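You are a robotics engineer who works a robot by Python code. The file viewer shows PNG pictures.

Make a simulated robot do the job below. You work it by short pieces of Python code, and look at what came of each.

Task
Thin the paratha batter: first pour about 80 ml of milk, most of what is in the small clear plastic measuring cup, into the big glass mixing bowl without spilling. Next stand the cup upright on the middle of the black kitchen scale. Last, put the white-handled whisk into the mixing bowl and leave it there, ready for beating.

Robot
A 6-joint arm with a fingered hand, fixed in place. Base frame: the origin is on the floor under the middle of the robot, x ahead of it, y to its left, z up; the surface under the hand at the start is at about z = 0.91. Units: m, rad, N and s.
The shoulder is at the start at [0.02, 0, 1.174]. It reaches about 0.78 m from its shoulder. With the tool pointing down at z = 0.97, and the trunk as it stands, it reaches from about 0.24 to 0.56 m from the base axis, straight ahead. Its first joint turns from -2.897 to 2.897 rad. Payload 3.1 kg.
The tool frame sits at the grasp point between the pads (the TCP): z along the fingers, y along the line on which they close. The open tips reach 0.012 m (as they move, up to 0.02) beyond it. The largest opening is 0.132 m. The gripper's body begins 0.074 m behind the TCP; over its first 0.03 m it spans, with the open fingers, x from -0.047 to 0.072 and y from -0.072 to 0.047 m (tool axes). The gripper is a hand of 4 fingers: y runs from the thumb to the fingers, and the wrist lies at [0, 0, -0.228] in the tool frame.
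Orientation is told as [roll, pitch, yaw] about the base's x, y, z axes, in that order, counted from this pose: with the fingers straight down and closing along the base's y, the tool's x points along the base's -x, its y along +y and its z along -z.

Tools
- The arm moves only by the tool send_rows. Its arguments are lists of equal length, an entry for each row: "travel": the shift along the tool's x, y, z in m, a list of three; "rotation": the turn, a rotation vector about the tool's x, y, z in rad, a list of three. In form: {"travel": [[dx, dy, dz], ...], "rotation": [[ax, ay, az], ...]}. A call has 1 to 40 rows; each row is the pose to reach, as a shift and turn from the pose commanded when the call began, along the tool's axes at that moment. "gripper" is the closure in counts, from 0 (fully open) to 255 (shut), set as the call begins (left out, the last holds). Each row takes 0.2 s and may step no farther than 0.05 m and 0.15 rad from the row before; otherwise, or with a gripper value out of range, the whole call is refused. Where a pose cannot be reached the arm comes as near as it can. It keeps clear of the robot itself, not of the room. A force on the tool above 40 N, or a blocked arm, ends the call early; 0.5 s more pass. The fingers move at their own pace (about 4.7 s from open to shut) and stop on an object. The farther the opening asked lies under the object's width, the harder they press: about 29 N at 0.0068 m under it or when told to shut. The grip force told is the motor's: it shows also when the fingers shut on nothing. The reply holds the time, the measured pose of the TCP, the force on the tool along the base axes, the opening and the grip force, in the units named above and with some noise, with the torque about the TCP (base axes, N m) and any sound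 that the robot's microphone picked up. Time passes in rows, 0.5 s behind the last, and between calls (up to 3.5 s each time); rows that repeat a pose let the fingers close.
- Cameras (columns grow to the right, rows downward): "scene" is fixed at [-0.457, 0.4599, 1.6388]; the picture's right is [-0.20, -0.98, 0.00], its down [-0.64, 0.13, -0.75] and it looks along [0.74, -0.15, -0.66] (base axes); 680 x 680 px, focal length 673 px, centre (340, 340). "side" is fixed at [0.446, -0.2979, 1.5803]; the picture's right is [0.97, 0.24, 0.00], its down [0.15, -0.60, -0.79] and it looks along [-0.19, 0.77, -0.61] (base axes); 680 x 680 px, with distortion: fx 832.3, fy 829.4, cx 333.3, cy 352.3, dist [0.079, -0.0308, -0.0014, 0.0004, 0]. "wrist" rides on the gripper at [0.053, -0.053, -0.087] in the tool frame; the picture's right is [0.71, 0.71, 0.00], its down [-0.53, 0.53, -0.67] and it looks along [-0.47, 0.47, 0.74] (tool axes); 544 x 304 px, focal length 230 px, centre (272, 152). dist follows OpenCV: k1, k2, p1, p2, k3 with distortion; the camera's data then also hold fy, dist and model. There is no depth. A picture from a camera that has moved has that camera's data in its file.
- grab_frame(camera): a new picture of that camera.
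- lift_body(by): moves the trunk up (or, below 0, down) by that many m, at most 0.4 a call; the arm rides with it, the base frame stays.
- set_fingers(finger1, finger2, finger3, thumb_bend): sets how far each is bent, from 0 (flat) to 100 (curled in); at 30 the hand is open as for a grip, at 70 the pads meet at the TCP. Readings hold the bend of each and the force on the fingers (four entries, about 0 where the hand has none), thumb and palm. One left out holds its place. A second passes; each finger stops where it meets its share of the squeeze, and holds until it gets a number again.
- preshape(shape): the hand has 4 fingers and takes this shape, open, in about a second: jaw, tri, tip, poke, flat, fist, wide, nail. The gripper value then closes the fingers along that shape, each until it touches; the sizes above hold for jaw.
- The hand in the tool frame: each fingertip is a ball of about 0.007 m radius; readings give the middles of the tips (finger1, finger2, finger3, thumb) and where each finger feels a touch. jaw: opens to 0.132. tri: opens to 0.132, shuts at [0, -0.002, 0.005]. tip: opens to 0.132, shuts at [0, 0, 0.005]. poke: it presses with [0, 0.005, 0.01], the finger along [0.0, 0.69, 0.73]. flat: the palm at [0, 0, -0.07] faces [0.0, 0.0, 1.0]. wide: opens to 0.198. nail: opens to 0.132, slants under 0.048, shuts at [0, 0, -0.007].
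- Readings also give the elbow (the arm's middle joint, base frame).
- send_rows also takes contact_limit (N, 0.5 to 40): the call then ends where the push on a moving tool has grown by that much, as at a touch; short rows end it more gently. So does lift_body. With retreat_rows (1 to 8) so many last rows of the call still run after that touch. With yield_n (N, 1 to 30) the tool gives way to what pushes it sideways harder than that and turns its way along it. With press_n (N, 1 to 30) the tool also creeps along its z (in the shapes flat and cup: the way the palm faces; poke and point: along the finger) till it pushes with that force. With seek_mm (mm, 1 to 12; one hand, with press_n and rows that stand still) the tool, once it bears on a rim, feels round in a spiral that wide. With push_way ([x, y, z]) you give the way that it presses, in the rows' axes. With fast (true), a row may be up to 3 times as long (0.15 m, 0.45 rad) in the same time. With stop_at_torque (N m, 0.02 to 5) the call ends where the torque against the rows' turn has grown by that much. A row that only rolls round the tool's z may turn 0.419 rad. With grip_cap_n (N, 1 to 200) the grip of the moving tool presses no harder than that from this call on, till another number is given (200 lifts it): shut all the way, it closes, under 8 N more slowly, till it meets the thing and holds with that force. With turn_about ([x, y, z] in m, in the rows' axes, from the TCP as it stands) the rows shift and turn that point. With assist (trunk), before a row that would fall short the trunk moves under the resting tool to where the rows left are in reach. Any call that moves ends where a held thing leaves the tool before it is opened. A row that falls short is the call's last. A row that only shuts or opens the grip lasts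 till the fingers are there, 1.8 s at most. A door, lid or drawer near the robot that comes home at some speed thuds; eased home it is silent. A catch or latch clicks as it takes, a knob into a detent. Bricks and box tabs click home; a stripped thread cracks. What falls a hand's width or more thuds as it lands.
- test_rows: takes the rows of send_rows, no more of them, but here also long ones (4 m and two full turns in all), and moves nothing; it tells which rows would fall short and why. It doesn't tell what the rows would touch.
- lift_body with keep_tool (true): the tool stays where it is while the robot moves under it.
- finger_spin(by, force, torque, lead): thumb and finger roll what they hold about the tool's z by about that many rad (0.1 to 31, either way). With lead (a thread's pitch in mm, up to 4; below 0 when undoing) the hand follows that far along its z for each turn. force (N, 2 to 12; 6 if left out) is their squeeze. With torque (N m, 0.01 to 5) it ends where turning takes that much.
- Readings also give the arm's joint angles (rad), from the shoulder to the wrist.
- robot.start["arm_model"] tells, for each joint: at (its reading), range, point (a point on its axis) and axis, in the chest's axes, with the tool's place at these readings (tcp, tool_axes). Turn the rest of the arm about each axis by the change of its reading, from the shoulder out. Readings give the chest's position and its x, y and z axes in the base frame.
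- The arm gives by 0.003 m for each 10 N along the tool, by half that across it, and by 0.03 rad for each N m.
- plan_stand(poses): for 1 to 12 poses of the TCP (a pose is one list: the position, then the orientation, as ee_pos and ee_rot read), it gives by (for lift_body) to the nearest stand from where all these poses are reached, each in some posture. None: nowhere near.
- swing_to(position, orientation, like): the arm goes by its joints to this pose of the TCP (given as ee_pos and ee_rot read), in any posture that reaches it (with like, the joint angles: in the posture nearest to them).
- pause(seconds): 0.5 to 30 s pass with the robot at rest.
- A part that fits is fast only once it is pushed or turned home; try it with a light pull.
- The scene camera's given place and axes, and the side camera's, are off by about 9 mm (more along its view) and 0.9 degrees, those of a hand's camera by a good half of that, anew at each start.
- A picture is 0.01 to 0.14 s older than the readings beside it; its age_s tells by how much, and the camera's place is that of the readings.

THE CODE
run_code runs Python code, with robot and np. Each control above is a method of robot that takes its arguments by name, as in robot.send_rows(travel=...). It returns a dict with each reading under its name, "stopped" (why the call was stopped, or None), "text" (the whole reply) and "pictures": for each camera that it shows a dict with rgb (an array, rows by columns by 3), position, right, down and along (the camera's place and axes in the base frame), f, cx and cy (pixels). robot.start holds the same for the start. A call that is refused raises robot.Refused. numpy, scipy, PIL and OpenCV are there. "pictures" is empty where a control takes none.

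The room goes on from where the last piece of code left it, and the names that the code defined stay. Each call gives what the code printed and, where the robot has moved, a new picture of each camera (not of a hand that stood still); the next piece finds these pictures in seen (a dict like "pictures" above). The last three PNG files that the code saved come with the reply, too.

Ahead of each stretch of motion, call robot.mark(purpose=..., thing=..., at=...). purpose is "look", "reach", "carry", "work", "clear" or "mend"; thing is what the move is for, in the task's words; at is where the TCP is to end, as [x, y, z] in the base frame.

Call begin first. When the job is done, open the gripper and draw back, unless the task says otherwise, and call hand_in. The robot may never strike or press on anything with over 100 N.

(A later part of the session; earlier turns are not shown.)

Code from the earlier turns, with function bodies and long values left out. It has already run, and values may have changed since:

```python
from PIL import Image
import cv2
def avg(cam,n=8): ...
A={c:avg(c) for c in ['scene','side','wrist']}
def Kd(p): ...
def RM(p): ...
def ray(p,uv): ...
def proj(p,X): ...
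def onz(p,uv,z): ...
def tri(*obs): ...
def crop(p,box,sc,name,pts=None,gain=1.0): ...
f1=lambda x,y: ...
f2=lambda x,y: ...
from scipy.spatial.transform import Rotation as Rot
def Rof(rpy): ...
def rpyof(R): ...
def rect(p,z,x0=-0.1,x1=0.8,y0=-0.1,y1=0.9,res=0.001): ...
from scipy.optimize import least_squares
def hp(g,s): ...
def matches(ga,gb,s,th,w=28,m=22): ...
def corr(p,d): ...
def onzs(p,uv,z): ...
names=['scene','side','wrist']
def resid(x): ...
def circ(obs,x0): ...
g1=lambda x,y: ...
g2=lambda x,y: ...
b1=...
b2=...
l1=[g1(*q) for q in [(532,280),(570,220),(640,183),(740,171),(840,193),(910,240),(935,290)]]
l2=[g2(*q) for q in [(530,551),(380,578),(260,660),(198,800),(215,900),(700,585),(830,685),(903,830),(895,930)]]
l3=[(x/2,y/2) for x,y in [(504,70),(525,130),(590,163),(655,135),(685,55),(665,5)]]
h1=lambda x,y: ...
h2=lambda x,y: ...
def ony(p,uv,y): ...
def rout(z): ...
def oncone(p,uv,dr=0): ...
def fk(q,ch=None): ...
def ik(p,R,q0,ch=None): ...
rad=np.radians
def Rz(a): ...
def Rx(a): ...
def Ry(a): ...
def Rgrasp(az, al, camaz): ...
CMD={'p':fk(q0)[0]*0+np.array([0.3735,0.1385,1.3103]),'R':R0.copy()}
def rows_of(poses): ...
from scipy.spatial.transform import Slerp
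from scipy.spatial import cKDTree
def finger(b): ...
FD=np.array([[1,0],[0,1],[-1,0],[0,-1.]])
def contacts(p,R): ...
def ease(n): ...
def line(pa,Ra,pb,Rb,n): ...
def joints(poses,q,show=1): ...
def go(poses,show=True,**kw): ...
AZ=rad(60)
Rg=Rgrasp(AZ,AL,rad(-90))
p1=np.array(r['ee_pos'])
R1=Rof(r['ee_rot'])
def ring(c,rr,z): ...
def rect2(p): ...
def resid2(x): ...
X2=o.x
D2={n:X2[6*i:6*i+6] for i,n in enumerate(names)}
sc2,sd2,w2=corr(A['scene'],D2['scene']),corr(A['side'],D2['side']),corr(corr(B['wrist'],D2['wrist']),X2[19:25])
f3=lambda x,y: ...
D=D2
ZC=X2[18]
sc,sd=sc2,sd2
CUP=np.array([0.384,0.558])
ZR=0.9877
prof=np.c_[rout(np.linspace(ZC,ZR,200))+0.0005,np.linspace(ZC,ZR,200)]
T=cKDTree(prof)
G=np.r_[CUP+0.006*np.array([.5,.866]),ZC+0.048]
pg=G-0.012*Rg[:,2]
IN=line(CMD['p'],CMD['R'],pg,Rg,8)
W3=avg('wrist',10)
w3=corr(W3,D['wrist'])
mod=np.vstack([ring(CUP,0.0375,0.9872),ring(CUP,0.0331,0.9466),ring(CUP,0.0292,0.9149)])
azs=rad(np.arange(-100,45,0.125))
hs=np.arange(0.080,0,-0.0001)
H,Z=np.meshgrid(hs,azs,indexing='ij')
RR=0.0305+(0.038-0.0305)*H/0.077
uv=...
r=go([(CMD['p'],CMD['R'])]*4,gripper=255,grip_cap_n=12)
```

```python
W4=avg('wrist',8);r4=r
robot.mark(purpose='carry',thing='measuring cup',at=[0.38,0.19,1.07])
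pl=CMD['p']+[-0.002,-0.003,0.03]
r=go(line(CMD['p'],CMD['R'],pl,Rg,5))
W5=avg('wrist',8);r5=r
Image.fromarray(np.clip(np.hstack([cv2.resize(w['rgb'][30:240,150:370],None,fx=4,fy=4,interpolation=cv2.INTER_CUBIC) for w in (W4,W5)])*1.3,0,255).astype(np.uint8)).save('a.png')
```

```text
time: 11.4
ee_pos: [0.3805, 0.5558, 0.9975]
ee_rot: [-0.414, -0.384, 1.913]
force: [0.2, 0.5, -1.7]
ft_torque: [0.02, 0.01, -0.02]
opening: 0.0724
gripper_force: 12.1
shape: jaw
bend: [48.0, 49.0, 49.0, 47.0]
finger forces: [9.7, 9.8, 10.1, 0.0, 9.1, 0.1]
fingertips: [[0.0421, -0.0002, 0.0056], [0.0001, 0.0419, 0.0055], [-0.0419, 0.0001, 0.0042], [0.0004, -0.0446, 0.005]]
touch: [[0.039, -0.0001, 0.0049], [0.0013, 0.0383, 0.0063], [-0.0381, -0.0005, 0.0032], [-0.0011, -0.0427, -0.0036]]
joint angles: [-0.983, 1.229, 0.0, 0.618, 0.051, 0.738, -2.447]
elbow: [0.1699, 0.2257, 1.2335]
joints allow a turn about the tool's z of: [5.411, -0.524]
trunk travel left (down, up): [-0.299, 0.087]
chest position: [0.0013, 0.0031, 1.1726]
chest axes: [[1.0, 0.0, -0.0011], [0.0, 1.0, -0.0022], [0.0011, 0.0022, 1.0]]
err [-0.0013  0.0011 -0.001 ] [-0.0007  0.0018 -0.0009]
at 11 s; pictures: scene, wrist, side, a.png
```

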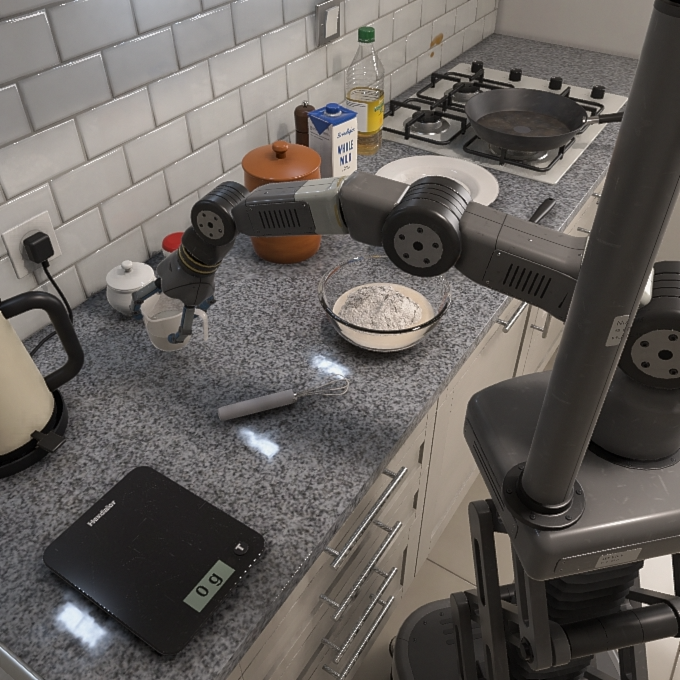

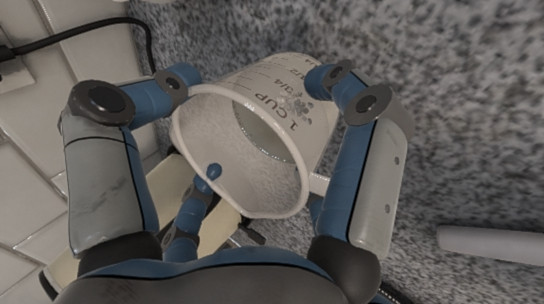

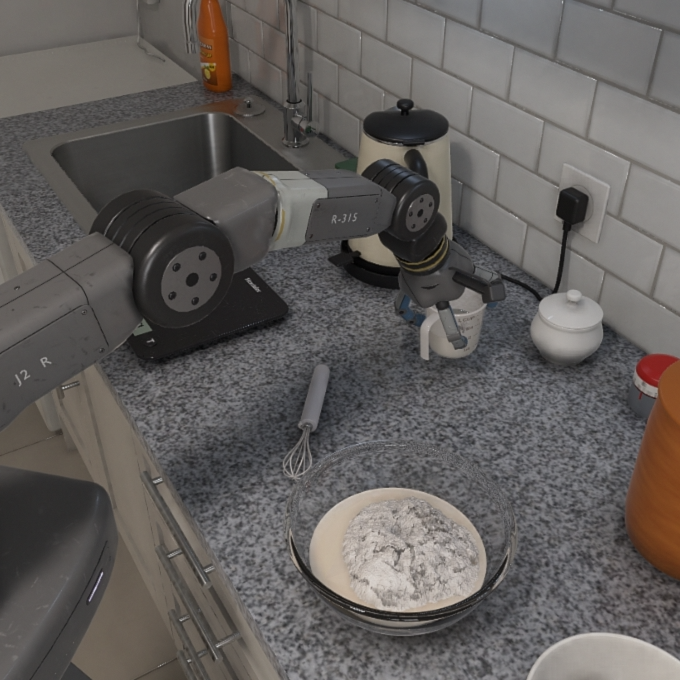

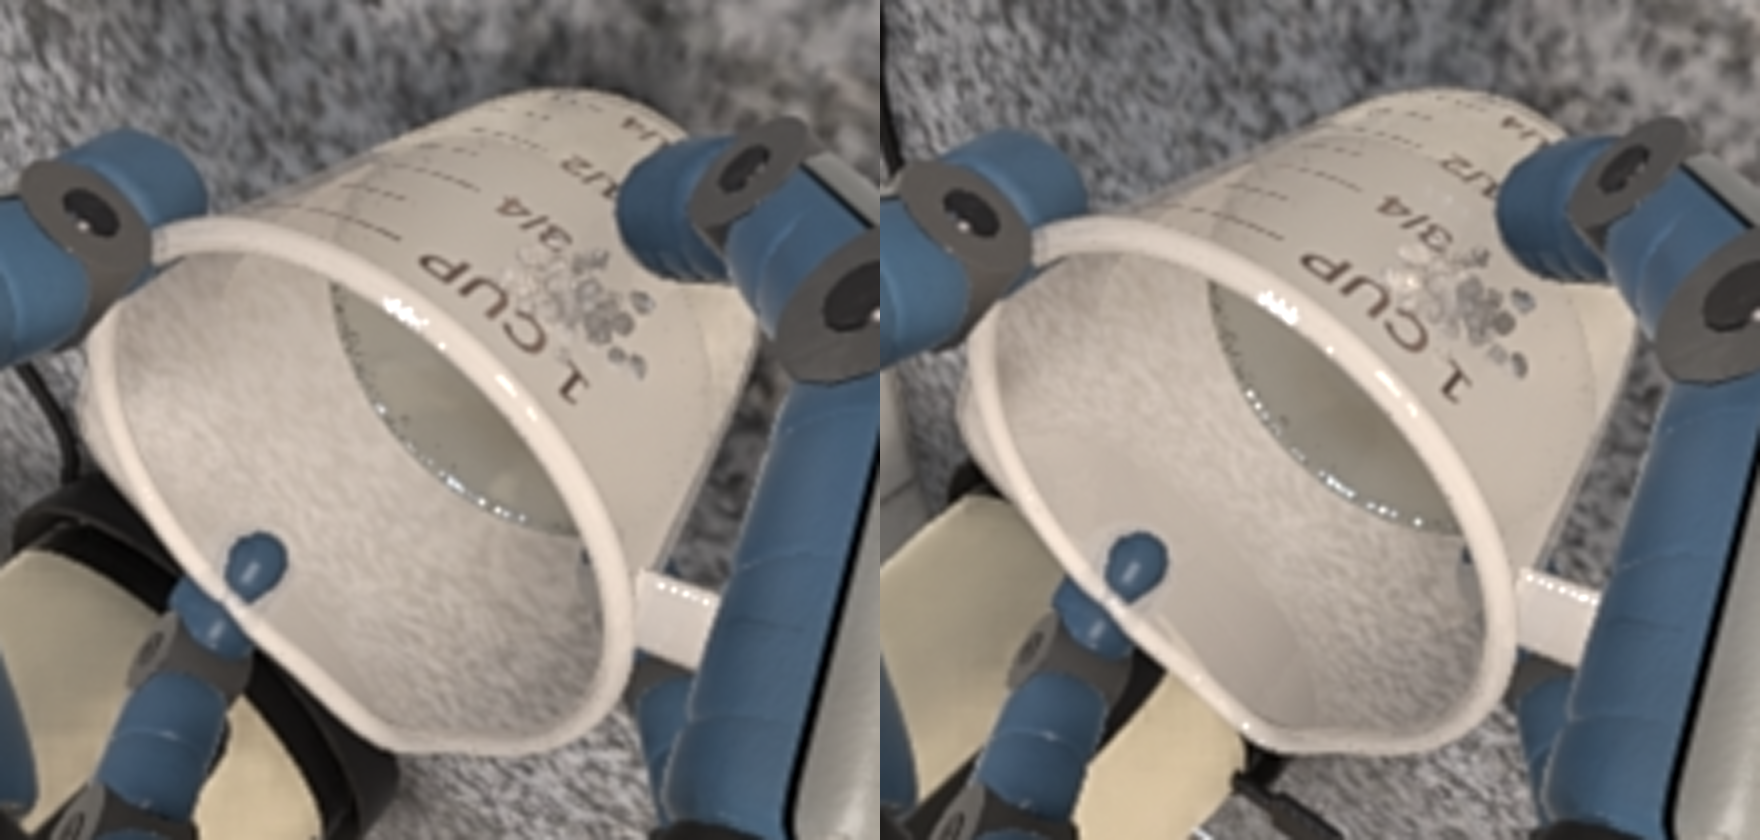

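```python
wr=corr(corr(A['wrist'],D['wrist']),X2[25:31])
bw=circ([(sc,b1),(sd,b2)],[.4,.2,.98,.1])[0];bt=circ([(sc,l1),(sd,l2),(wr,l3)],[.4,.2,.95,.08])[0];print(bw,bt)
BOWL=bw[:2]
# plane sweep on the heap
zs=np.arange(0.94,1.0,0.002);sco=[]
for z in zs:
    kw=dict(x0=BOWL[0]-.07,x1=BOWL[0]+.07,y0=BOWL[1]-.07,y1=BOWL[1]+.07)
    g=[hp(cv2.cvtColor(rect(c,z,**kw),cv2.COLOR_RGB2GRAY),1.2) for c in (sc,sd,wr)]
    bl=lambda a:cv2.GaussianBlur(a,(0,0),7)
    sco.append(sum(bl(g[i]*g[j])/np.sqrt(bl(g[i]**2)*bl(g[j]**2)+1e-6) for i,j in [(0,1),(1,2),(0,2)]))
print(zs[np.argmax(sco,0)][10::15,10::15].round(3))
xs=np.arange(-0.038,0.038,0.0005)+0.00025;hs=np.arange(0.002,0.077,0.0005)+0.00025
Xv,Yv,Hv=np.meshgrid(xs,xs,hs,indexing='ij');rin=lambda h:0.0292+(0.0368-0.0292)*h/0.077
m=Xv**2+Yv**2<rin(Hv)**2;VOX=np.c_[Xv[m],Yv[m],Hv[m]];dv=0.0005**3*1e6
print('V0',(VOX[:,2]<0.0363).sum()*dv)
for th in [45,48,50,52,55,60,65,68,70,72,74,76,78,80]:
    n=np.array([0,-np.sin(rad(th)),np.cos(rad(th))]);zz=VOX@n
    print(th,[(zz<np.array(l)@n).sum()*dv//0.1/10 for l in ([0,0.0368,0.077],[0,rin(0.062),0.062],[0,0.043,0.077])])
Rc0=Rz(AZ);Oc0=np.r_[CUP,ZC];Rtc=Rc0.T@Rg;ptc=Rc0.T@(pg-Oc0);LIP=np.array([0,0.044,0.077])
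def cup2tool(O,Rc): return O+Rc@ptc,Rc@Rtc
def pourpose(th,az,back=0.012):
    Rc=Rz(rad(az))@Rx(-rad(th));s=Rz(rad(az))[:2,1]
    z=np.interp(th,[0,20,40,50,60,70,80],[1.095,1.078,1.054,1.040,1.028,1.018,1.014])
    return cup2tool(np.r_[BOWL-back*s,z]-Rc@LIP,Rc)
qn=np.array(r['joint angles'])
for az in [5,15]:
    print(az);joints([pourpose(t,az) for t in [0,10,20,30,40,50,60,70,80]],np.array([-.5,.1,0,2.2,-.5,.3,-1.8]))
```

```text
[0.3767 0.2163 0.9887 0.1061] [0.3763 0.2164 0.9439 0.0829]
[[0.944 0.946 0.948 0.952 0.952 0.95  0.948 0.98  0.96 ]
 [0.944 0.948 0.95  0.958 0.956 0.94  0.95  0.95  0.964]
 [0.944 0.952 0.964 0.96  0.964 0.962 0.958 0.948 0.952]
 [0.954 0.96  0.962 0.962 0.966 0.964 0.958 0.95  0.95 ]
 [0.956 0.958 0.958 0.96  0.964 0.964 0.962 0.954 0.952]
 [0.944 0.956 0.956 0.96  0.962 0.96  0.962 0.954 0.954]
 [0.946 0.948 0.952 1.    0.956 0.958 0.95  0.948 0.94 ]
 [0.944 0.948 0.95  0.95  0.948 0.972 0.956 1.    0.94 ]
 [0.942 0.942 0.95  0.946 0.946 0.942 0.962 0.986 0.978]]
V0 104.9505
45 [np.float64(123.5), np.float64(78.1), np.float64(102.8)]
48 [np.float64(110.4), np.float64(67.9), np.float64(87.5)]
50 [np.float64(101.4), np.float64(61.5), np.float64(78.1)]
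52 [np.float64(92.4), np.float64(55.5), np.float64(69.0)]
55 [np.float64(79.1), np.float64(47.1), np.float64(56.2)]
60 [np.float64(59.0), np.float64(34.6), np.float64(37.5)]
65 [np.float64(41.2), np.float64(24.0), np.float64(22.2)]
68 [np.float64(31.8), np.float64(18.4), np.float64(14.7)]
70 [np.float64(26.1), np.float64(15.0), np.float64(10.4)]
72 [np.float64(20.8), np.float64(12.0), np.float64(6.7)]
74 [np.float64(15.9), np.float64(9.1), np.float64(3.8)]
76 [np.float64(11.5), np.float64(6.5), np.float64(1.6)]
78 [np.float64(7.6), np.float64(4.4), np.float64(0.3)]
80 [np.float64(4.3), np.float64(2.4), np.float64(0.0)]
5
0 [0.3812 0.1605 1.0762] [-0.5578  0.1403  0.      2.2378 -0.7756  0.3504 -1.2046] 0.0000 dq 0.60
1 [0.3815 0.1579 1.0756] [-0.6506  0.1954  0.      2.1788 -0.9144  0.5403 -1.094 ] 0.0000 dq 0.19
2 [0.3816 0.1567 1.0754] [-0.7346  0.2699  0.      2.1129 -0.9814  0.7246 -1.0592] 0.0000 dq 0.18
3 [0.3815 0.157  1.0717] [-0.8079  0.3688  0.      2.044  -1.0306  0.8935 -1.0428] 0.0000 dq 0.17
4 [0.3814 0.1587 1.0679] [-0.8699  0.4806  0.      1.9673 -1.0641  1.0541 -1.0481] 0.0000 dq 0.16
5 [0.3811 0.1617 1.0616] [-0.9208  0.6078  0.      1.8832 -1.0929  1.2045 -1.0635] 0.0000 dq 0.15
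6 [0.3807 0.1661 1.0567] [-0.9614  0.7376  0.      1.7901 -1.1183  1.3511 -1.0974] 0.0000 dq 0.15
7 [0.3802 0.1717 1.0529] [-0.9925  0.8679  0.      1.6907 -1.1472  1.4935 -1.1468] 0.0000 dq 0.14
8 [0.3797 0.1782 1.0541] [-1.0149  0.9848  0.      1.5931 -1.1856  1.6337 -1.2165] 0.0000 dq 0.14
15
0 [0.3909 0.1621 1.0762] [-0.4761  0.1468  0.      2.2289 -0.4839  0.2449 -1.7021] 0.0000 dq 0.10
1 [0.3915 0.1596 1.0756] [-0.5796  0.1802  0.      2.2    -0.8948  0.4025 -1.3147] 0.0000 dq 0.41
2 [0.3918 0.1584 1.0754] [-0.6777  0.2359  0.      2.1635 -1.0615  0.5813 -1.1716] 0.0000 dq 0.18
3 [0.3918 0.1587 1.0717] [-0.7664  0.3203  0.      2.1224 -1.1586  0.7543 -1.095 ] 0.0000 dq 0.17
4 [0.3913 0.1603 1.0679] [-0.8435  0.4219  0.      2.0714 -1.2143  0.9219 -1.0615] 0.0000 dq 0.17
5 [0.3905 0.1633 1.0616] [-0.908   0.543   0.      2.0104 -1.2526  1.0802 -1.0467] 0.0000 dq 0.16
6 [0.3894 0.1676 1.0567] [-0.9601  0.6694  0.      1.9377 -1.2772  1.2334 -1.057 ] 0.0000 dq 0.15
7 [0.3879 0.173  1.0529] [-1.0004  0.7976  0.      1.8561 -1.2989  1.3813 -1.0861] 0.0000 dq 0.15
8 [0.3862 0.1793 1.0541] [-1.0296  0.9128  0.      1.7737 -1.3248  1.5259 -1.1378] 0.0000 dq 0.14
at 11 s; pictures: none, as the robot has not moved
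```

```python
PAZ=10
def sm(t): t=np.clip(t,0,1);return t*t*(3-2*t)
pe,Re=pourpose(30,PAZ);ps=CMD['p'].copy();N=24;CAR=[]
for i in range(1,N+1):
    t=i/N;p=ps+(pe-ps)*sm(t);p[2]=ps[2]+(1.085-ps[2])*sm(t/0.5)+(pe[2]-1.085)*sm((t-0.7)/0.3)
    Rc=Rz(rad(60+(PAZ-60)*sm(t/0.85)))@Rx(-rad(30*sm((t-0.45)/0.55)));CAR.append((p,Rc@Rtc))
joints(CAR,qn,2)
tr=robot.test_rows(**rows_of(CAR+[pourpose(t,PAZ) for t in (40,50,60,70,78)]))['text'];print(tr)
if tr.startswith('every'):
    robot.mark(purpose='carry',thing='measuring cup',at=[float(x) for x in pe])
    r=go(CAR)
```

```text
0 [0.3818 0.5527 1.0002] [-0.9811  1.2281  0.      0.6184  0.0472  0.738  -2.442 ] 0.0000 dq 0.01
2 [0.382  0.5376 1.012 ] [-0.9752  1.1111  0.      0.8074  0.0179  0.6647 -2.3879] 0.0000 dq 0.11
4 [0.3824 0.5102 1.031 ] [-0.9634  0.9581  0.      1.0354 -0.0456  0.5905 -2.2777] 0.0000 dq 0.11
6 [0.3828 0.4731 1.0525] [-0.9449  0.8     0.      1.2532 -0.1402  0.5383 -2.1205] 0.0000 dq 0.11
8 [0.3834 0.429  1.0715] [-0.9184  0.6501  0.      1.4509 -0.2522  0.5077 -1.9379] 0.0000 dq 0.10
10 [0.384  0.3809 1.0833] [-0.8821  0.5185  0.      1.6302 -0.3685  0.4861 -1.7511] 0.0000 dq 0.09
12 [0.3846 0.3314 1.085 ] [-0.8523  0.4229  0.      1.7806 -0.5436  0.4925 -1.5256] 0.0000 dq 0.12
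14 [0.3851 0.2832 1.085 ] [-0.835   0.361   0.      1.8842 -0.7196  0.5616 -1.3283] 0.0000 dq 0.09
16 [0.3857 0.2392 1.085 ] [-0.8223  0.3291  0.      1.9508 -0.8425  0.6619 -1.2116] 0.0000 dq 0.06
18 [0.3861 0.2021 1.082 ] [-0.8095  0.3239  0.      2.0015 -0.9381  0.7484 -1.1452] 0.0000 dq 0.05
20 [0.3865 0.1747 1.0767] [-0.7966  0.3308  0.      2.0508 -1.0267  0.7963 -1.1028] 0.0000 dq 0.04
22 [0.3867 0.1596 1.0724] [-0.7896  0.3413  0.      2.0812 -1.0847  0.8209 -1.0742] 0.0000 dq 0.02
23 [0.3867 0.1576 1.0717] [-0.7889  0.3435  0.      2.0852 -1.0929  0.8245 -1.0697] 0.0000 dq 0.01
every row is in reach
fingertips at the last pose, as now bent (base frame): [[0.366, 0.148, 1.079], [0.364, 0.161, 1.02], [0.408, 0.2, 1.027], [0.412, 0.188, 1.087]]
time: 16.7
ee_pos: [0.3886, 0.1577, 1.0722]
ee_rot: [-0.746, 0.033, 1.104]
force: [-0.1, -0.6, -0.6]
ft_torque: [0.01, 0.01, -0.02]
opening: 0.0724
gripper_force: 12.2
shape: jaw
bend: [48.0, 49.0, 49.0, 47.0]
finger forces: [9.6, 11.0, 10.0, 0.1, 8.4, 0.0]
fingertips: [[0.0421, -0.0002, 0.0056], [0.0001, 0.0419, 0.0055], [-0.0419, 0.0001, 0.0042], [0.0004, -0.0446, 0.005]]
touch: [[0.0389, -0.0001, 0.0057], [0.0012, 0.038, 0.006], [-0.0384, -0.0002, 0.0027], [-0.0014, -0.0422, -0.0044]]
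joint angles: [-0.784, 0.34, 0.0, 2.082, -1.089, 0.826, -1.084]
elbow: [0.1052, 0.0891, 1.4235]
joints allow a turn about the tool's z of: [4.014, -1.92]
trunk travel left (down, up): [-0.299, 0.087]
chest position: [0.0004, 0.0013, 1.1738]
chest axes: [[1.0, 0.0, -0.0009], [0.0, 1.0, -0.0014], [0.0009, 0.0014, 1.0]]
err [0.0019 0.0001 0.0005] [-0.0037  0.0013  0.0021]
at 17 s; pictures: scene, wrist, side
```

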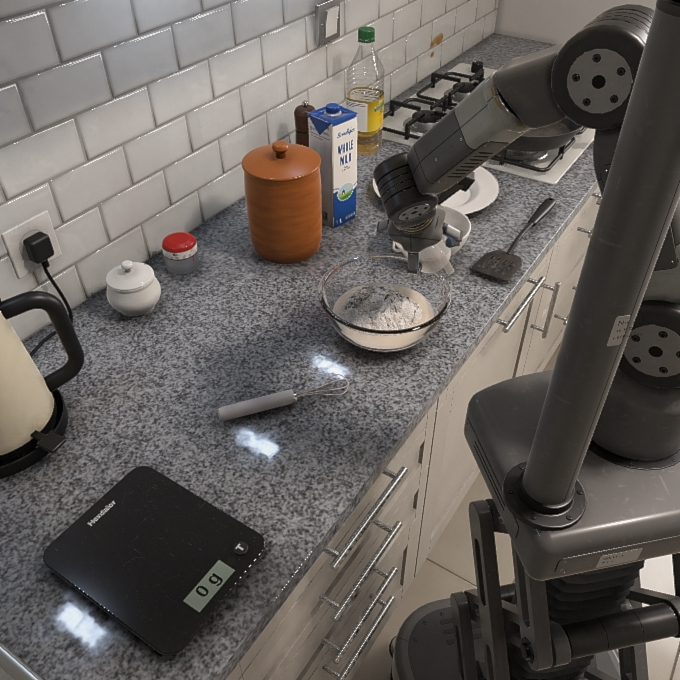

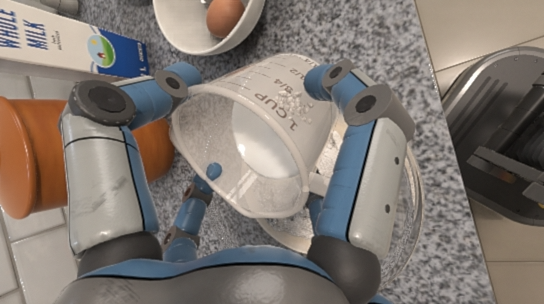

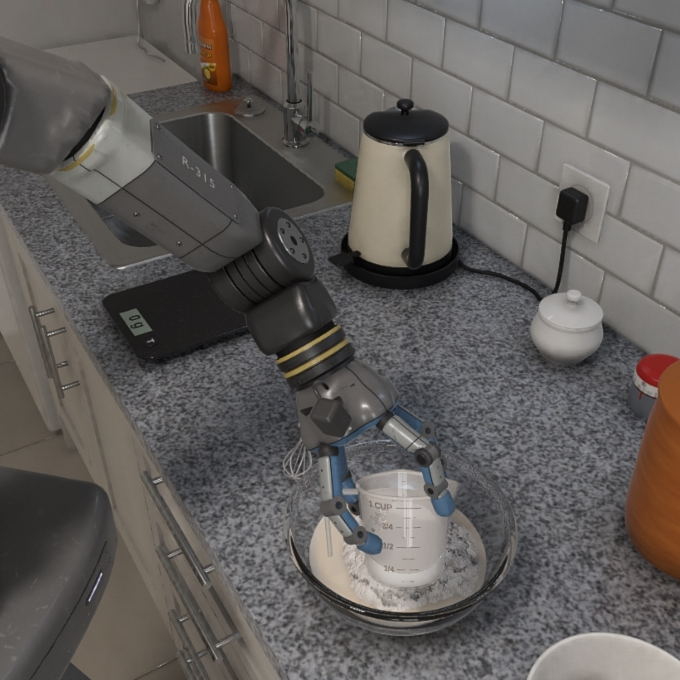

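```python
E={c:avg(c,8) for c in names};r6=r
def cuppose(r):
    R=Rof(r['ee_rot']);Rc=R@Rtc.T;return np.array(r['ee_pos'])-Rc@ptc,Rc
O,Rc=cuppose(r)
loc=np.vstack([ring([0,0],0.0375,0.0769),ring([0,0],0.0292,0.004)])
e={n:corr(E[n],D[n]) for n in names}
crop(e['side'],(320,440,490,610),6,'a.png',proj(e['side'],loc@Rc.T+O),1.2)
crop(e['wrist'],(160,40,360,230),6,'b.png',gain=1.15)
crop(W5,(160,40,360,230),6,'c.png',gain=1.3)
```

```text
at 17 s; pictures: a.png, b.png, c.png
```

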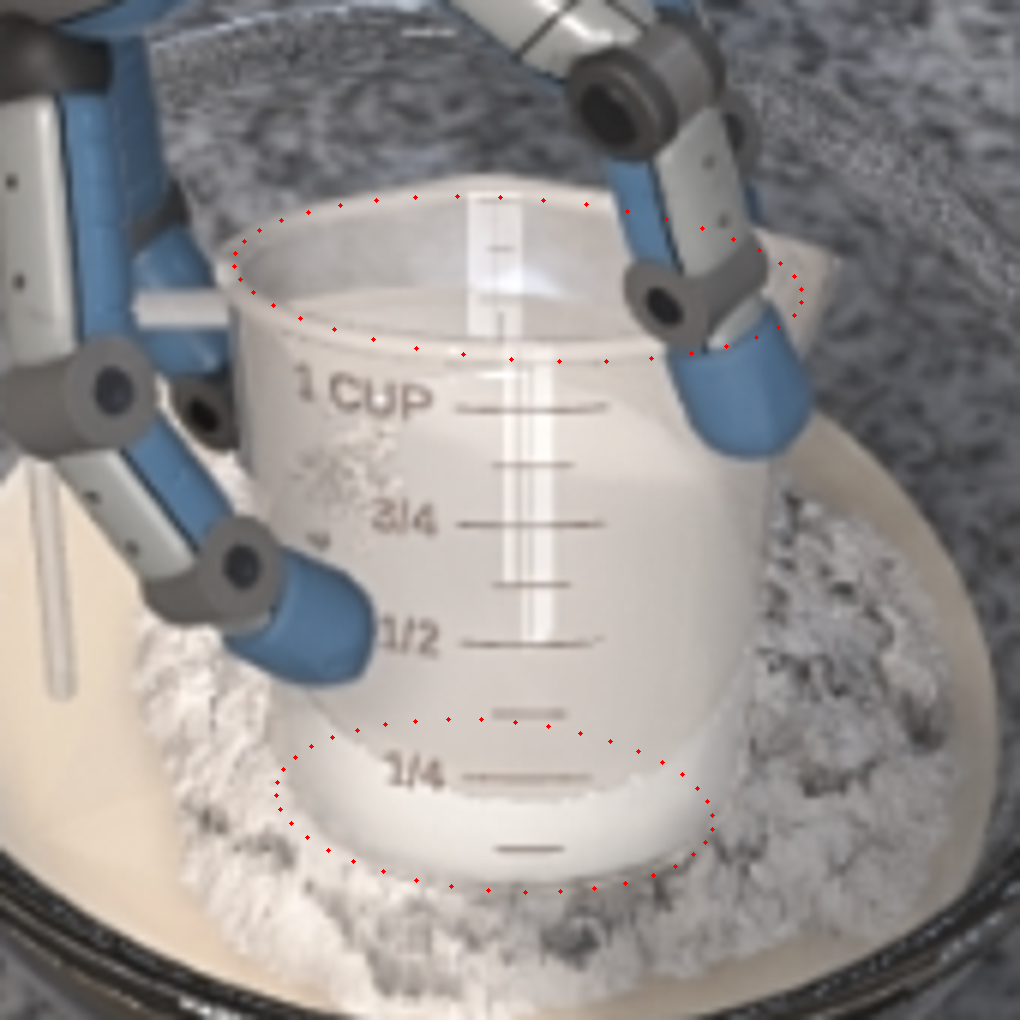

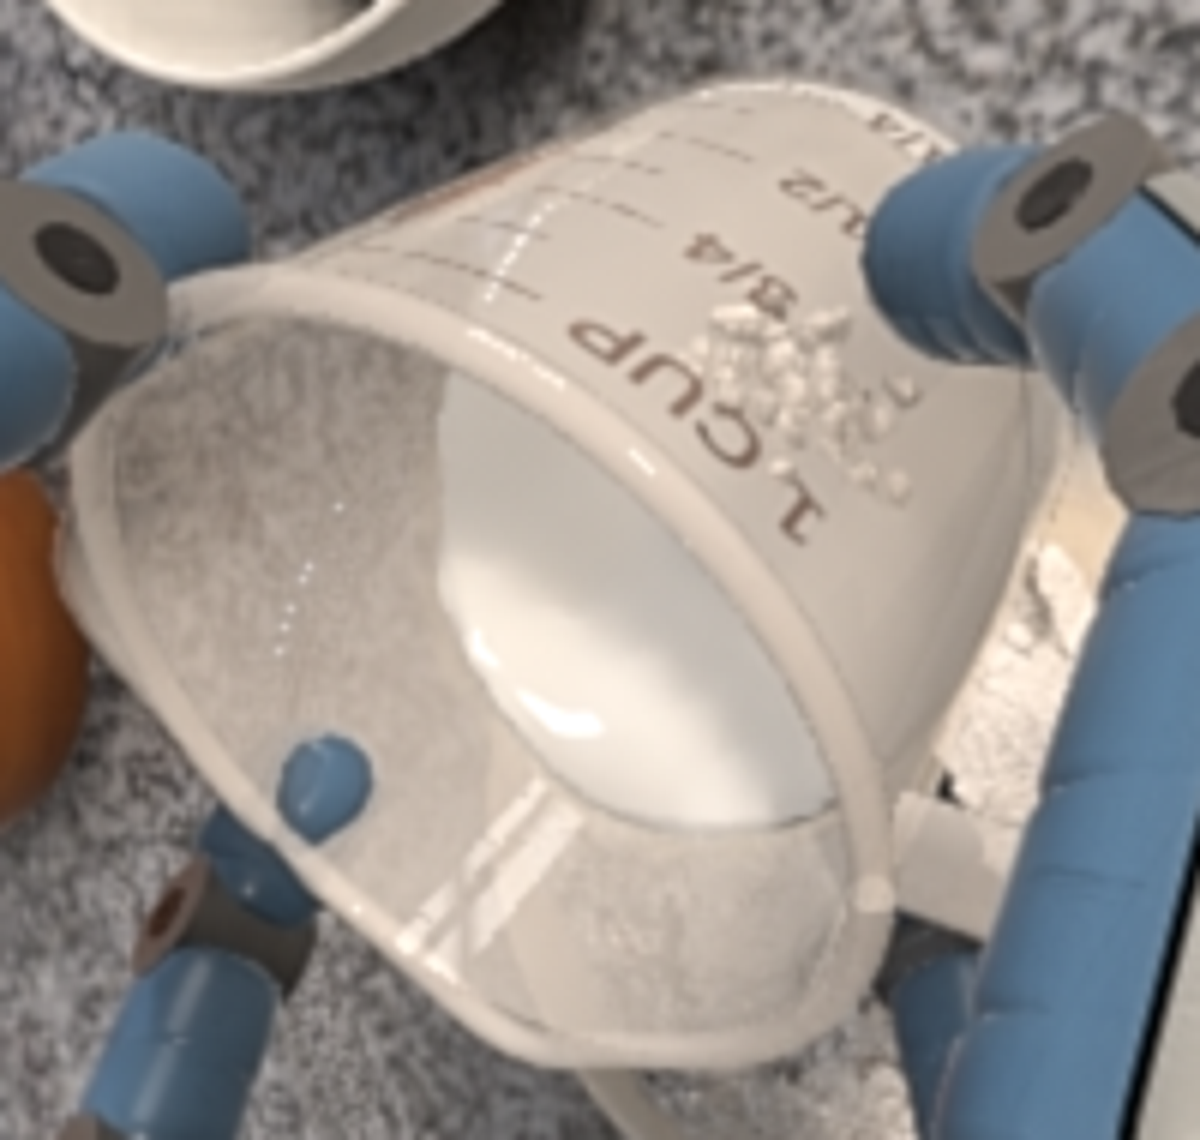

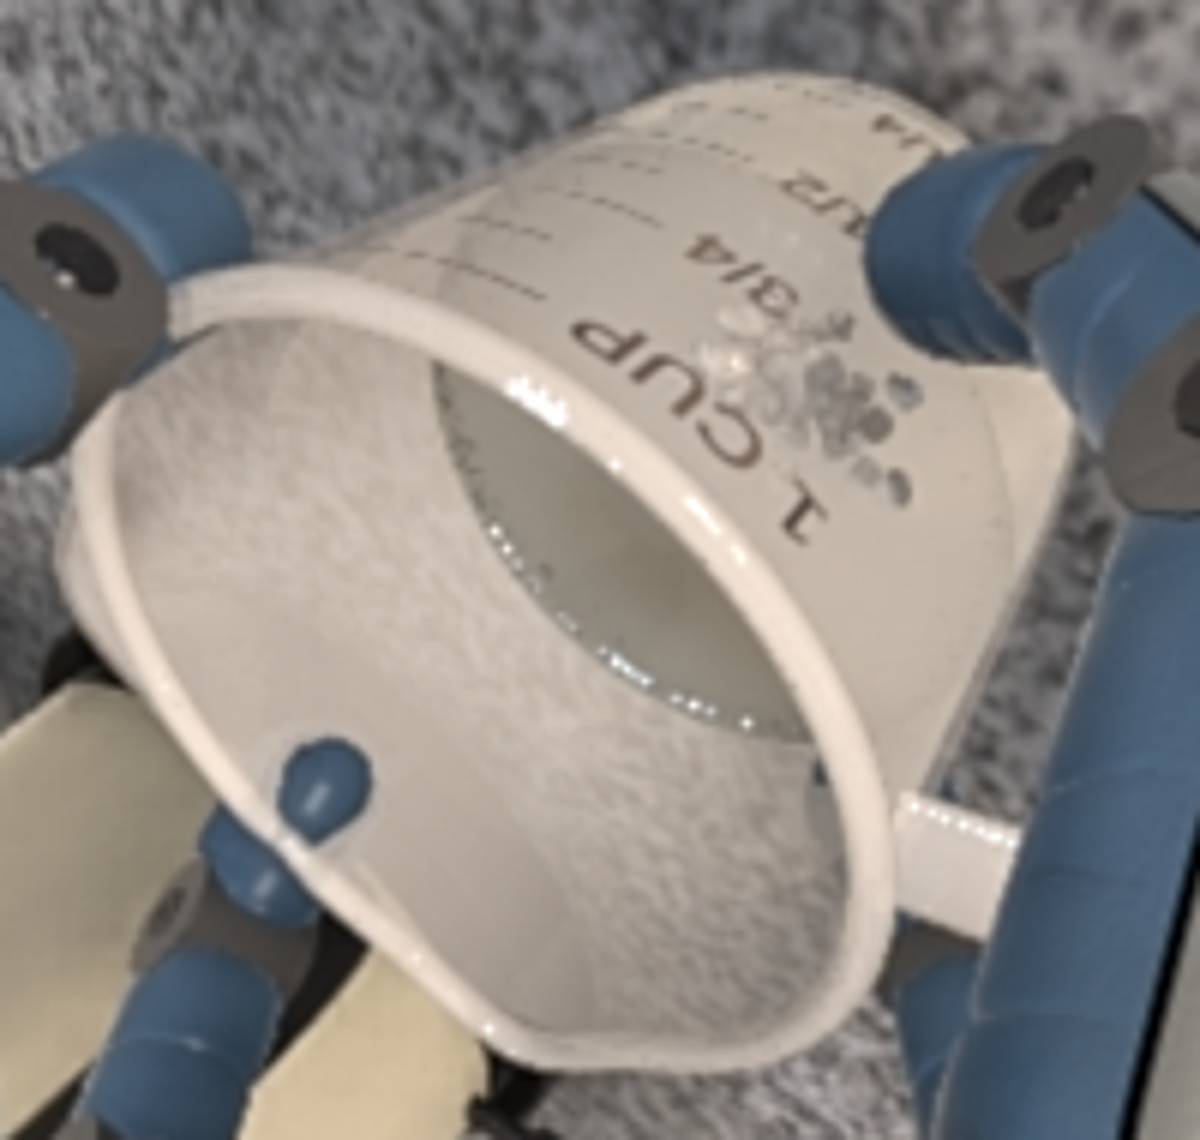

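```python
fw=lambda L:np.array(L)/6+[160,40]
rim5=fw([(210,293),(290,285),(400,318),(520,385),(640,475),(750,580),(825,690),(868,810),(870,920),(830,1010),(750,1055),(92,470),(105,560),(150,665),(215,770)])
ml5=fw([(432,380),(445,450),(490,540),(560,625),(640,688),(730,730),(800,742),(440,280),(500,185),(600,145),(1010,520),(1000,420),(985,640)])
bt5=fw([(730,80),(800,70),(880,85),(950,125),(1070,450)])
def camincup(p,O,Rc):
    q=dict(p);q['position']=Rc.T@(p['position']-O);q['right'],q['down'],q['along']=RM(p)@Rc;return q
wc0=camincup(corr(W5,D['wrist']),*cuppose(r5))
def rr(x):
    q=corr(wc0,x[:6])
    return np.r_[(np.linalg.norm(onzs(q,rim5,0.0765)[:,:2],axis=1)-0.0375)/.0004,(np.linalg.norm(onzs(q,ml5,x[6])[:,:2],axis=1)-x[7])/.0005,(np.linalg.norm(onzs(q,bt5,0.004)[:,:2],axis=1)-x[8])/.0007,x[:3]/.003,x[3:6]/.012,(x[6]-.0363)/.001,(x[7]-.033)/.001,(x[8]-.0292)/.001]
o=least_squares(rr,np.r_[np.zeros(6),.0363,.033,.029]);print(o.x,o.fun.round(1));WC=corr(wc0,o.x[:6])
def hitwall(q,uv,far=True,dr=0):
    o_,v=ray(q,uv);t=np.arange(0.02,1.2,0.00005);P=o_+t[:,None]*v
    ins=(np.linalg.norm(P[:,:2],axis=1)<rin(P[:,2])+dr)&(P[:,2]>0.002);i=np.where(ins)[0]
    return P[i[-1] if far else i[0]] if len(i) else np.full(3,np.nan)
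def volat(P,n): return float((VOX@n<P@n).sum()*dv)
n=Rc[2];print('n',n,np.degrees(np.arccos(n[2])))
print([round(volat(hitwall(WC,uv),n),1) for uv in fw([(440,430),(440,570),(490,710),(570,795),(660,826),(740,830),(820,813)])])
print([round(volat(hitwall(WC,uv),np.array([0,0,1.])),1) for uv in ml5[:7]])
sq=camincup(e['side'],O,Rc)
for k,y in enumerate([849,778,714,645,585,525,465,411]):
    P=hitwall(sq,(320+532/6,440+(y+5)/6),False,0.001);print((k+1)/8,P,round(volat(P,np.array([0,0,1.])),1))
P=hitwall(sq,(320+532/6,440+(799+5)/6),False);print(P,volat(P,n))
```

```text
[-0.004  -0.0007  0.0011  0.0021 -0.0187 -0.0268  0.0356  0.0328  0.0292] [ 0.2  0.8 -0.4 -1.6 -1.2  0.9  1.6  1.  -0.2 -0.2 -0.2 -0.9 -0.2 -0.5
  1.2 -0.2  0.4 -0.4 -0.7 -0.2  0.6  0.6  0.1  0.6  0.3 -1.1  0.9 -1.
  1.1  0.4 -0.2 -1.1 -0.1 -1.3 -0.2  0.4  0.2 -1.6 -2.2 -0.7 -0.2  0. ]
n [-0.002  -0.503   0.8643] 30.198074502948252
[95.0, 95.1, 94.9, 93.8, 89.7, 88.7, 90.9]
[101.6, 103.3, 101.6, 101.6, 101.6, 103.3, 103.3]
0.125 [ 0.0042 -0.0309  0.0098] 22.3
0.25 [ 0.0037 -0.0319  0.0196] 50.4
0.375 [ 0.0033 -0.0328  0.0284] 78.6
0.5 [ 0.0029 -0.0338  0.0379] 110.0
0.625 [ 0.0026 -0.0346  0.046 ] 138.0
0.75 [ 0.0022 -0.0354  0.0541] 167.3
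0.875 [ 0.0018 -0.0363  0.0622] 197.9
1.0 [ 0.0015 -0.037   0.0695] 228.0
[ 0.0039 -0.0305  0.0163] 98.653
at 17 s; pictures: none, as the robot has not moved
```

```python
ths=[31,33.5,36.5,39.5,42,44,45.5,47]+list(np.arange(48,60.5,1.0))+[60.7,61]
PO=[pourpose(t,PAZ) for t in ths]
robot.mark(purpose='work',thing='pour milk from the measuring cup into the mixing bowl',at=[float(x) for x in PO[-1][0]])
r=go(PO)
def look(r):
    E={c:robot.grab_frame(camera=c)['pictures'][c] for c in names}
    crop(E['side'],(270,420,530,650),4,'a.png',gain=1.15)
    crop(E['wrist'],(160,40,360,260),6,'b.png',gain=1.1)
    crop(E['scene'],(310,210,470,370),6,'c.png',gain=1.2)
    return E
E=look(r)
```

```text
time: 22.1
ee_pos: [0.3844, 0.1676, 1.0561]
ee_rot: [-1.096, 0.451, 1.016]
force: [-0.2, 0.3, -1.2]
ft_torque: [0.07, 0.01, 0.01]
opening: 0.071
gripper_force: 11.9
shape: jaw
bend: [49.0, 49.0, 49.0, 47.0]
finger forces: [11.1, 12.2, 10.6, 0.0, 12.1, 0.0]
fingertips: [[0.0421, -0.0002, 0.0056], [0.0001, 0.0419, 0.0055], [-0.0419, 0.0001, 0.0042], [0.0007, -0.0425, 0.0049]]
touch: [[0.038, 0.0001, 0.0057], [0.0013, 0.0379, 0.0054], [-0.0387, -0.0002, 0.003], [-0.0012, -0.0419, -0.0041]]
joint angles: [-0.963, 0.707, 0.0, 1.862, -1.199, 1.304, -1.086]
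elbow: [0.135, 0.1678, 1.3626]
joints allow a turn about the tool's z of: [4.014, -1.92]
trunk travel left (down, up): [-0.299, 0.087]
chest position: [0.0005, 0.0017, 1.1738]
chest axes: [[1.0, 0.0, -0.0009], [0.0, 1.0, -0.0017], [0.0009, 0.0017, 1.0]]
err [-0.0006  0.0004 -0.0003] [ 0.0009 -0.0004  0.0003]
at 22 s; pictures: scene, wrist, side, a.png, b.png, c.png
```

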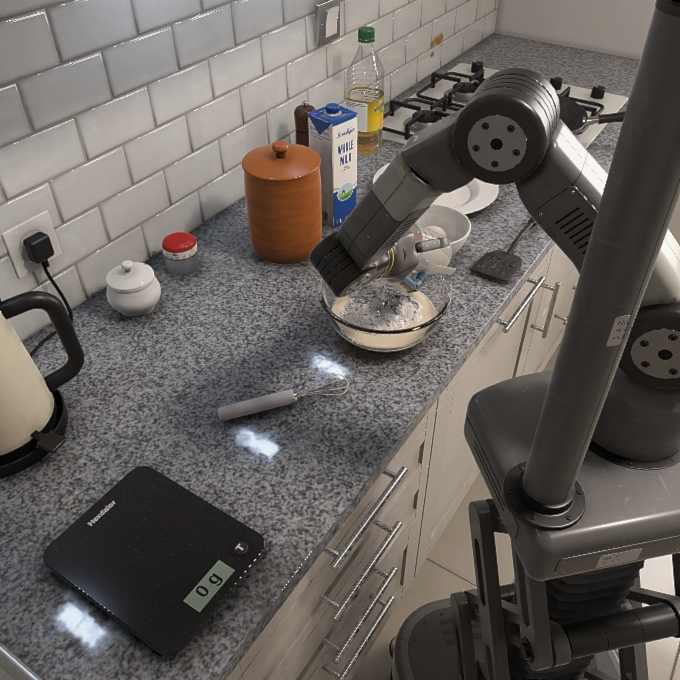

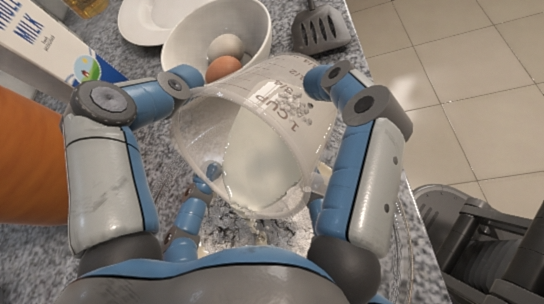

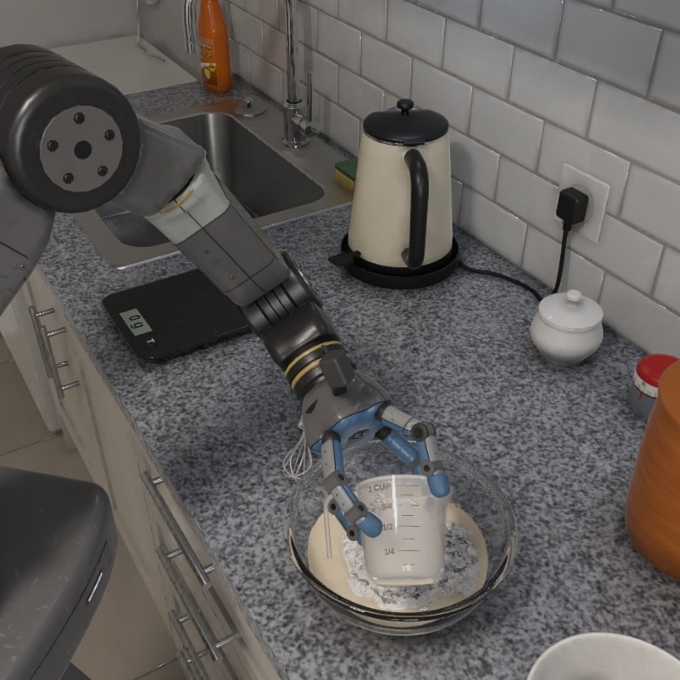

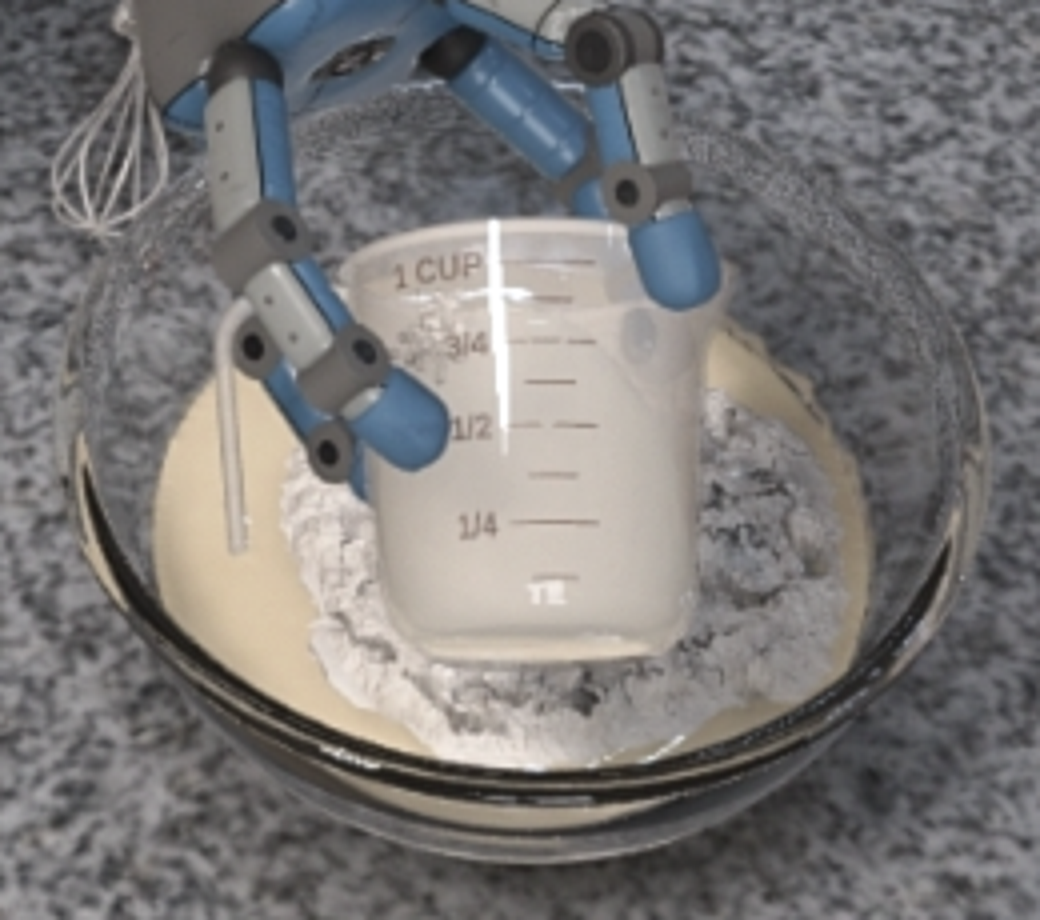

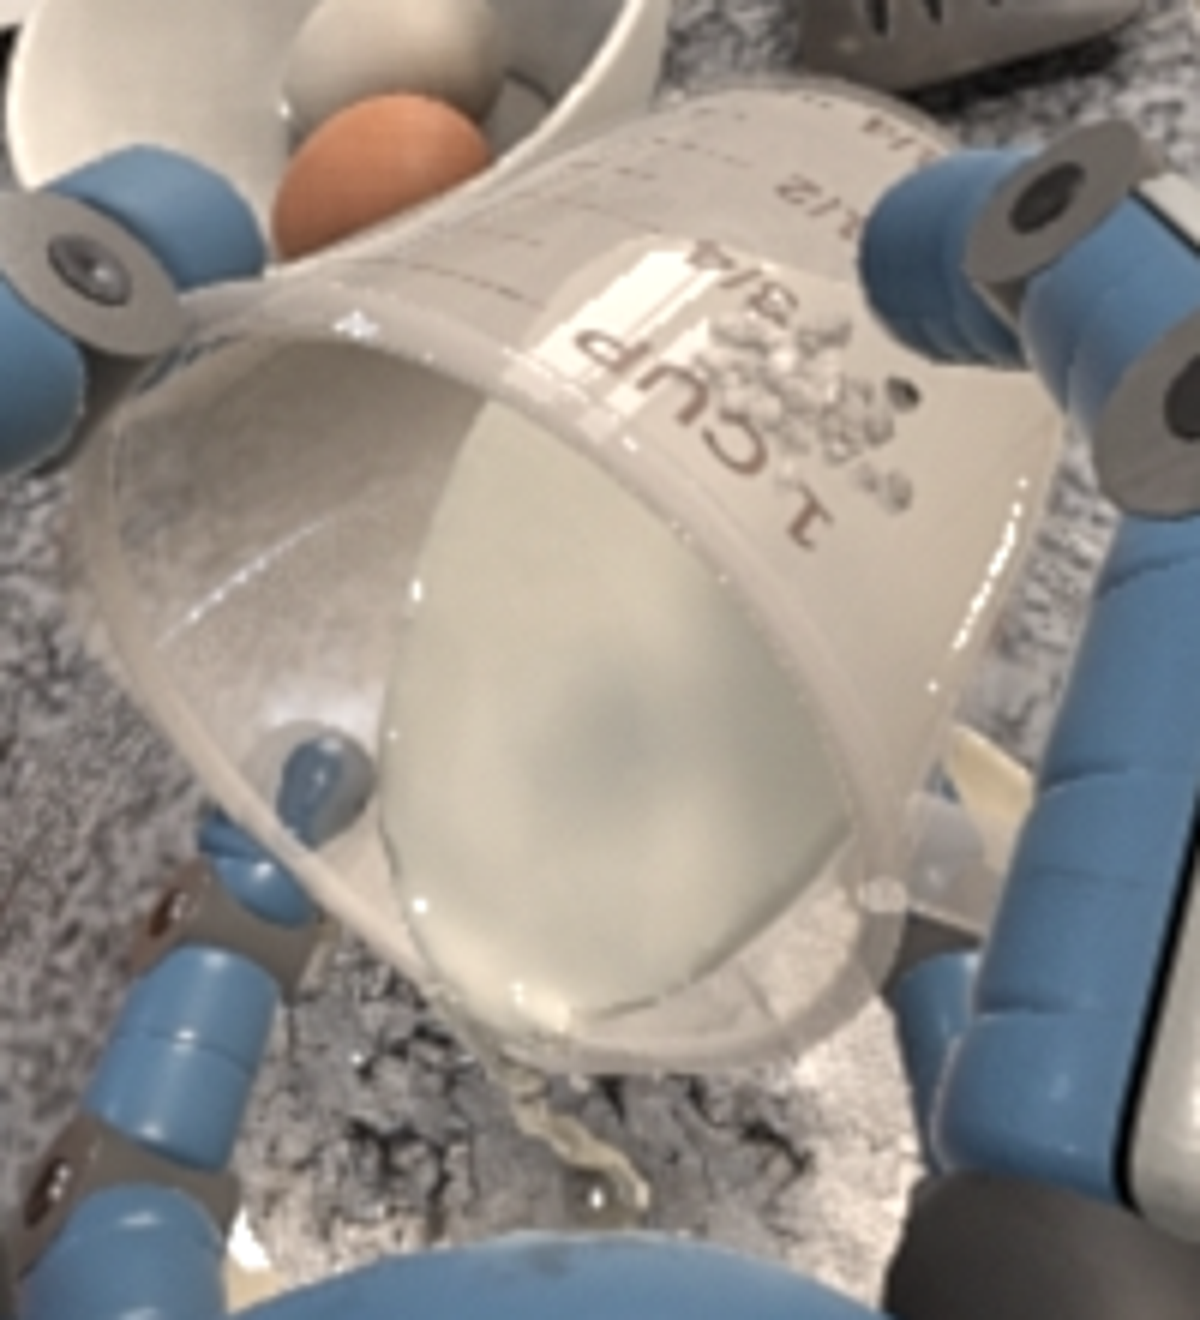

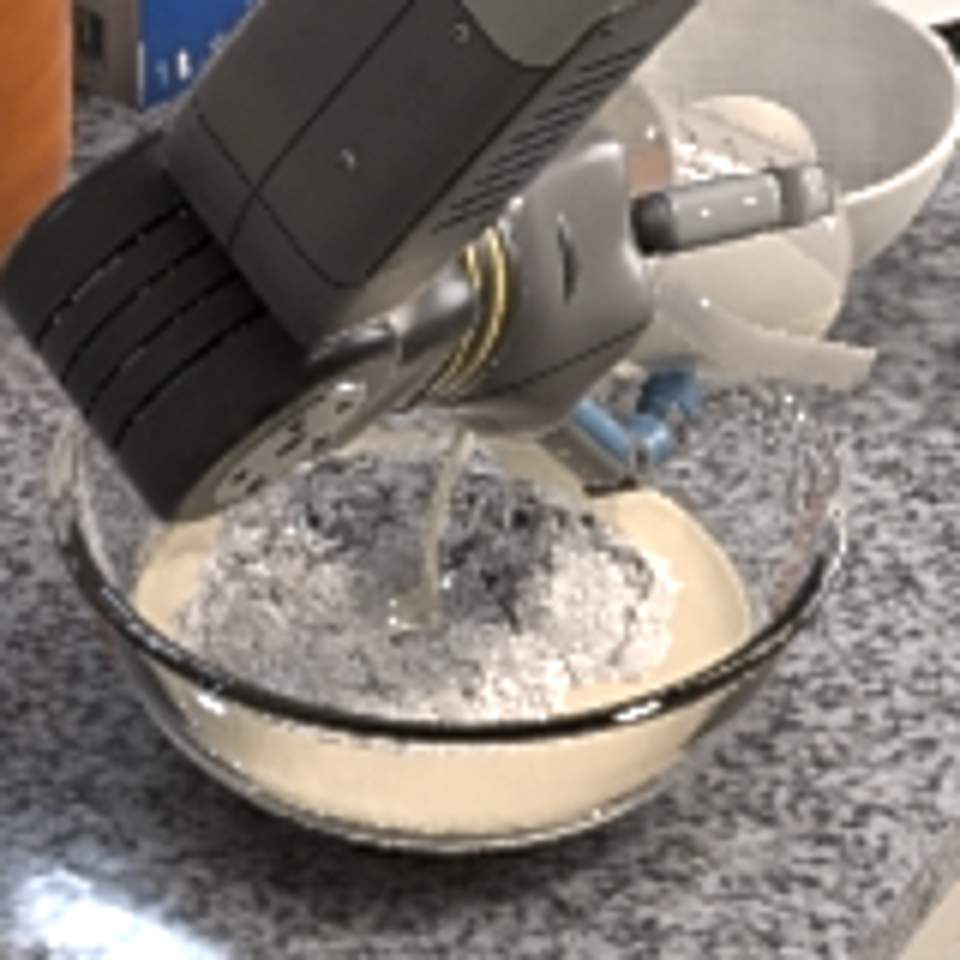

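```python
r7=r;O,Rc=cuppose(r);n=Rc[2];print(n,np.degrees(np.arccos(n[2])))
print([round(volat(hitwall(WC,uv),n),1) for uv in fw([(470,425),(425,545),(390,690),(380,810),(405,930),(660,1003),(750,945),(830,860)])])
E7={c:avg(c,8) for c in names}
crop(E7['wrist'],(160,40,360,260),6,'b.png',gain=1.1)
crop(corr(E7['side'],D['side']),(320,440,490,610),6,'a.png',proj(corr(E7['side'],D['side']),loc@Rc.T+O),1.2)
crop(E7['scene'],(380,215,470,305),10,'c.png',proj(corr(E7['scene'],D['scene']),loc@Rc.T+O),1.3)
```

```text
[ 0.0006 -0.8742  0.4855] 60.951956756190256
[77.7, 69.7, 64.0, 61.6, 59.0, 61.2, 63.5, 60.1]
at 27 s; pictures: b.png, a.png, c.png
```

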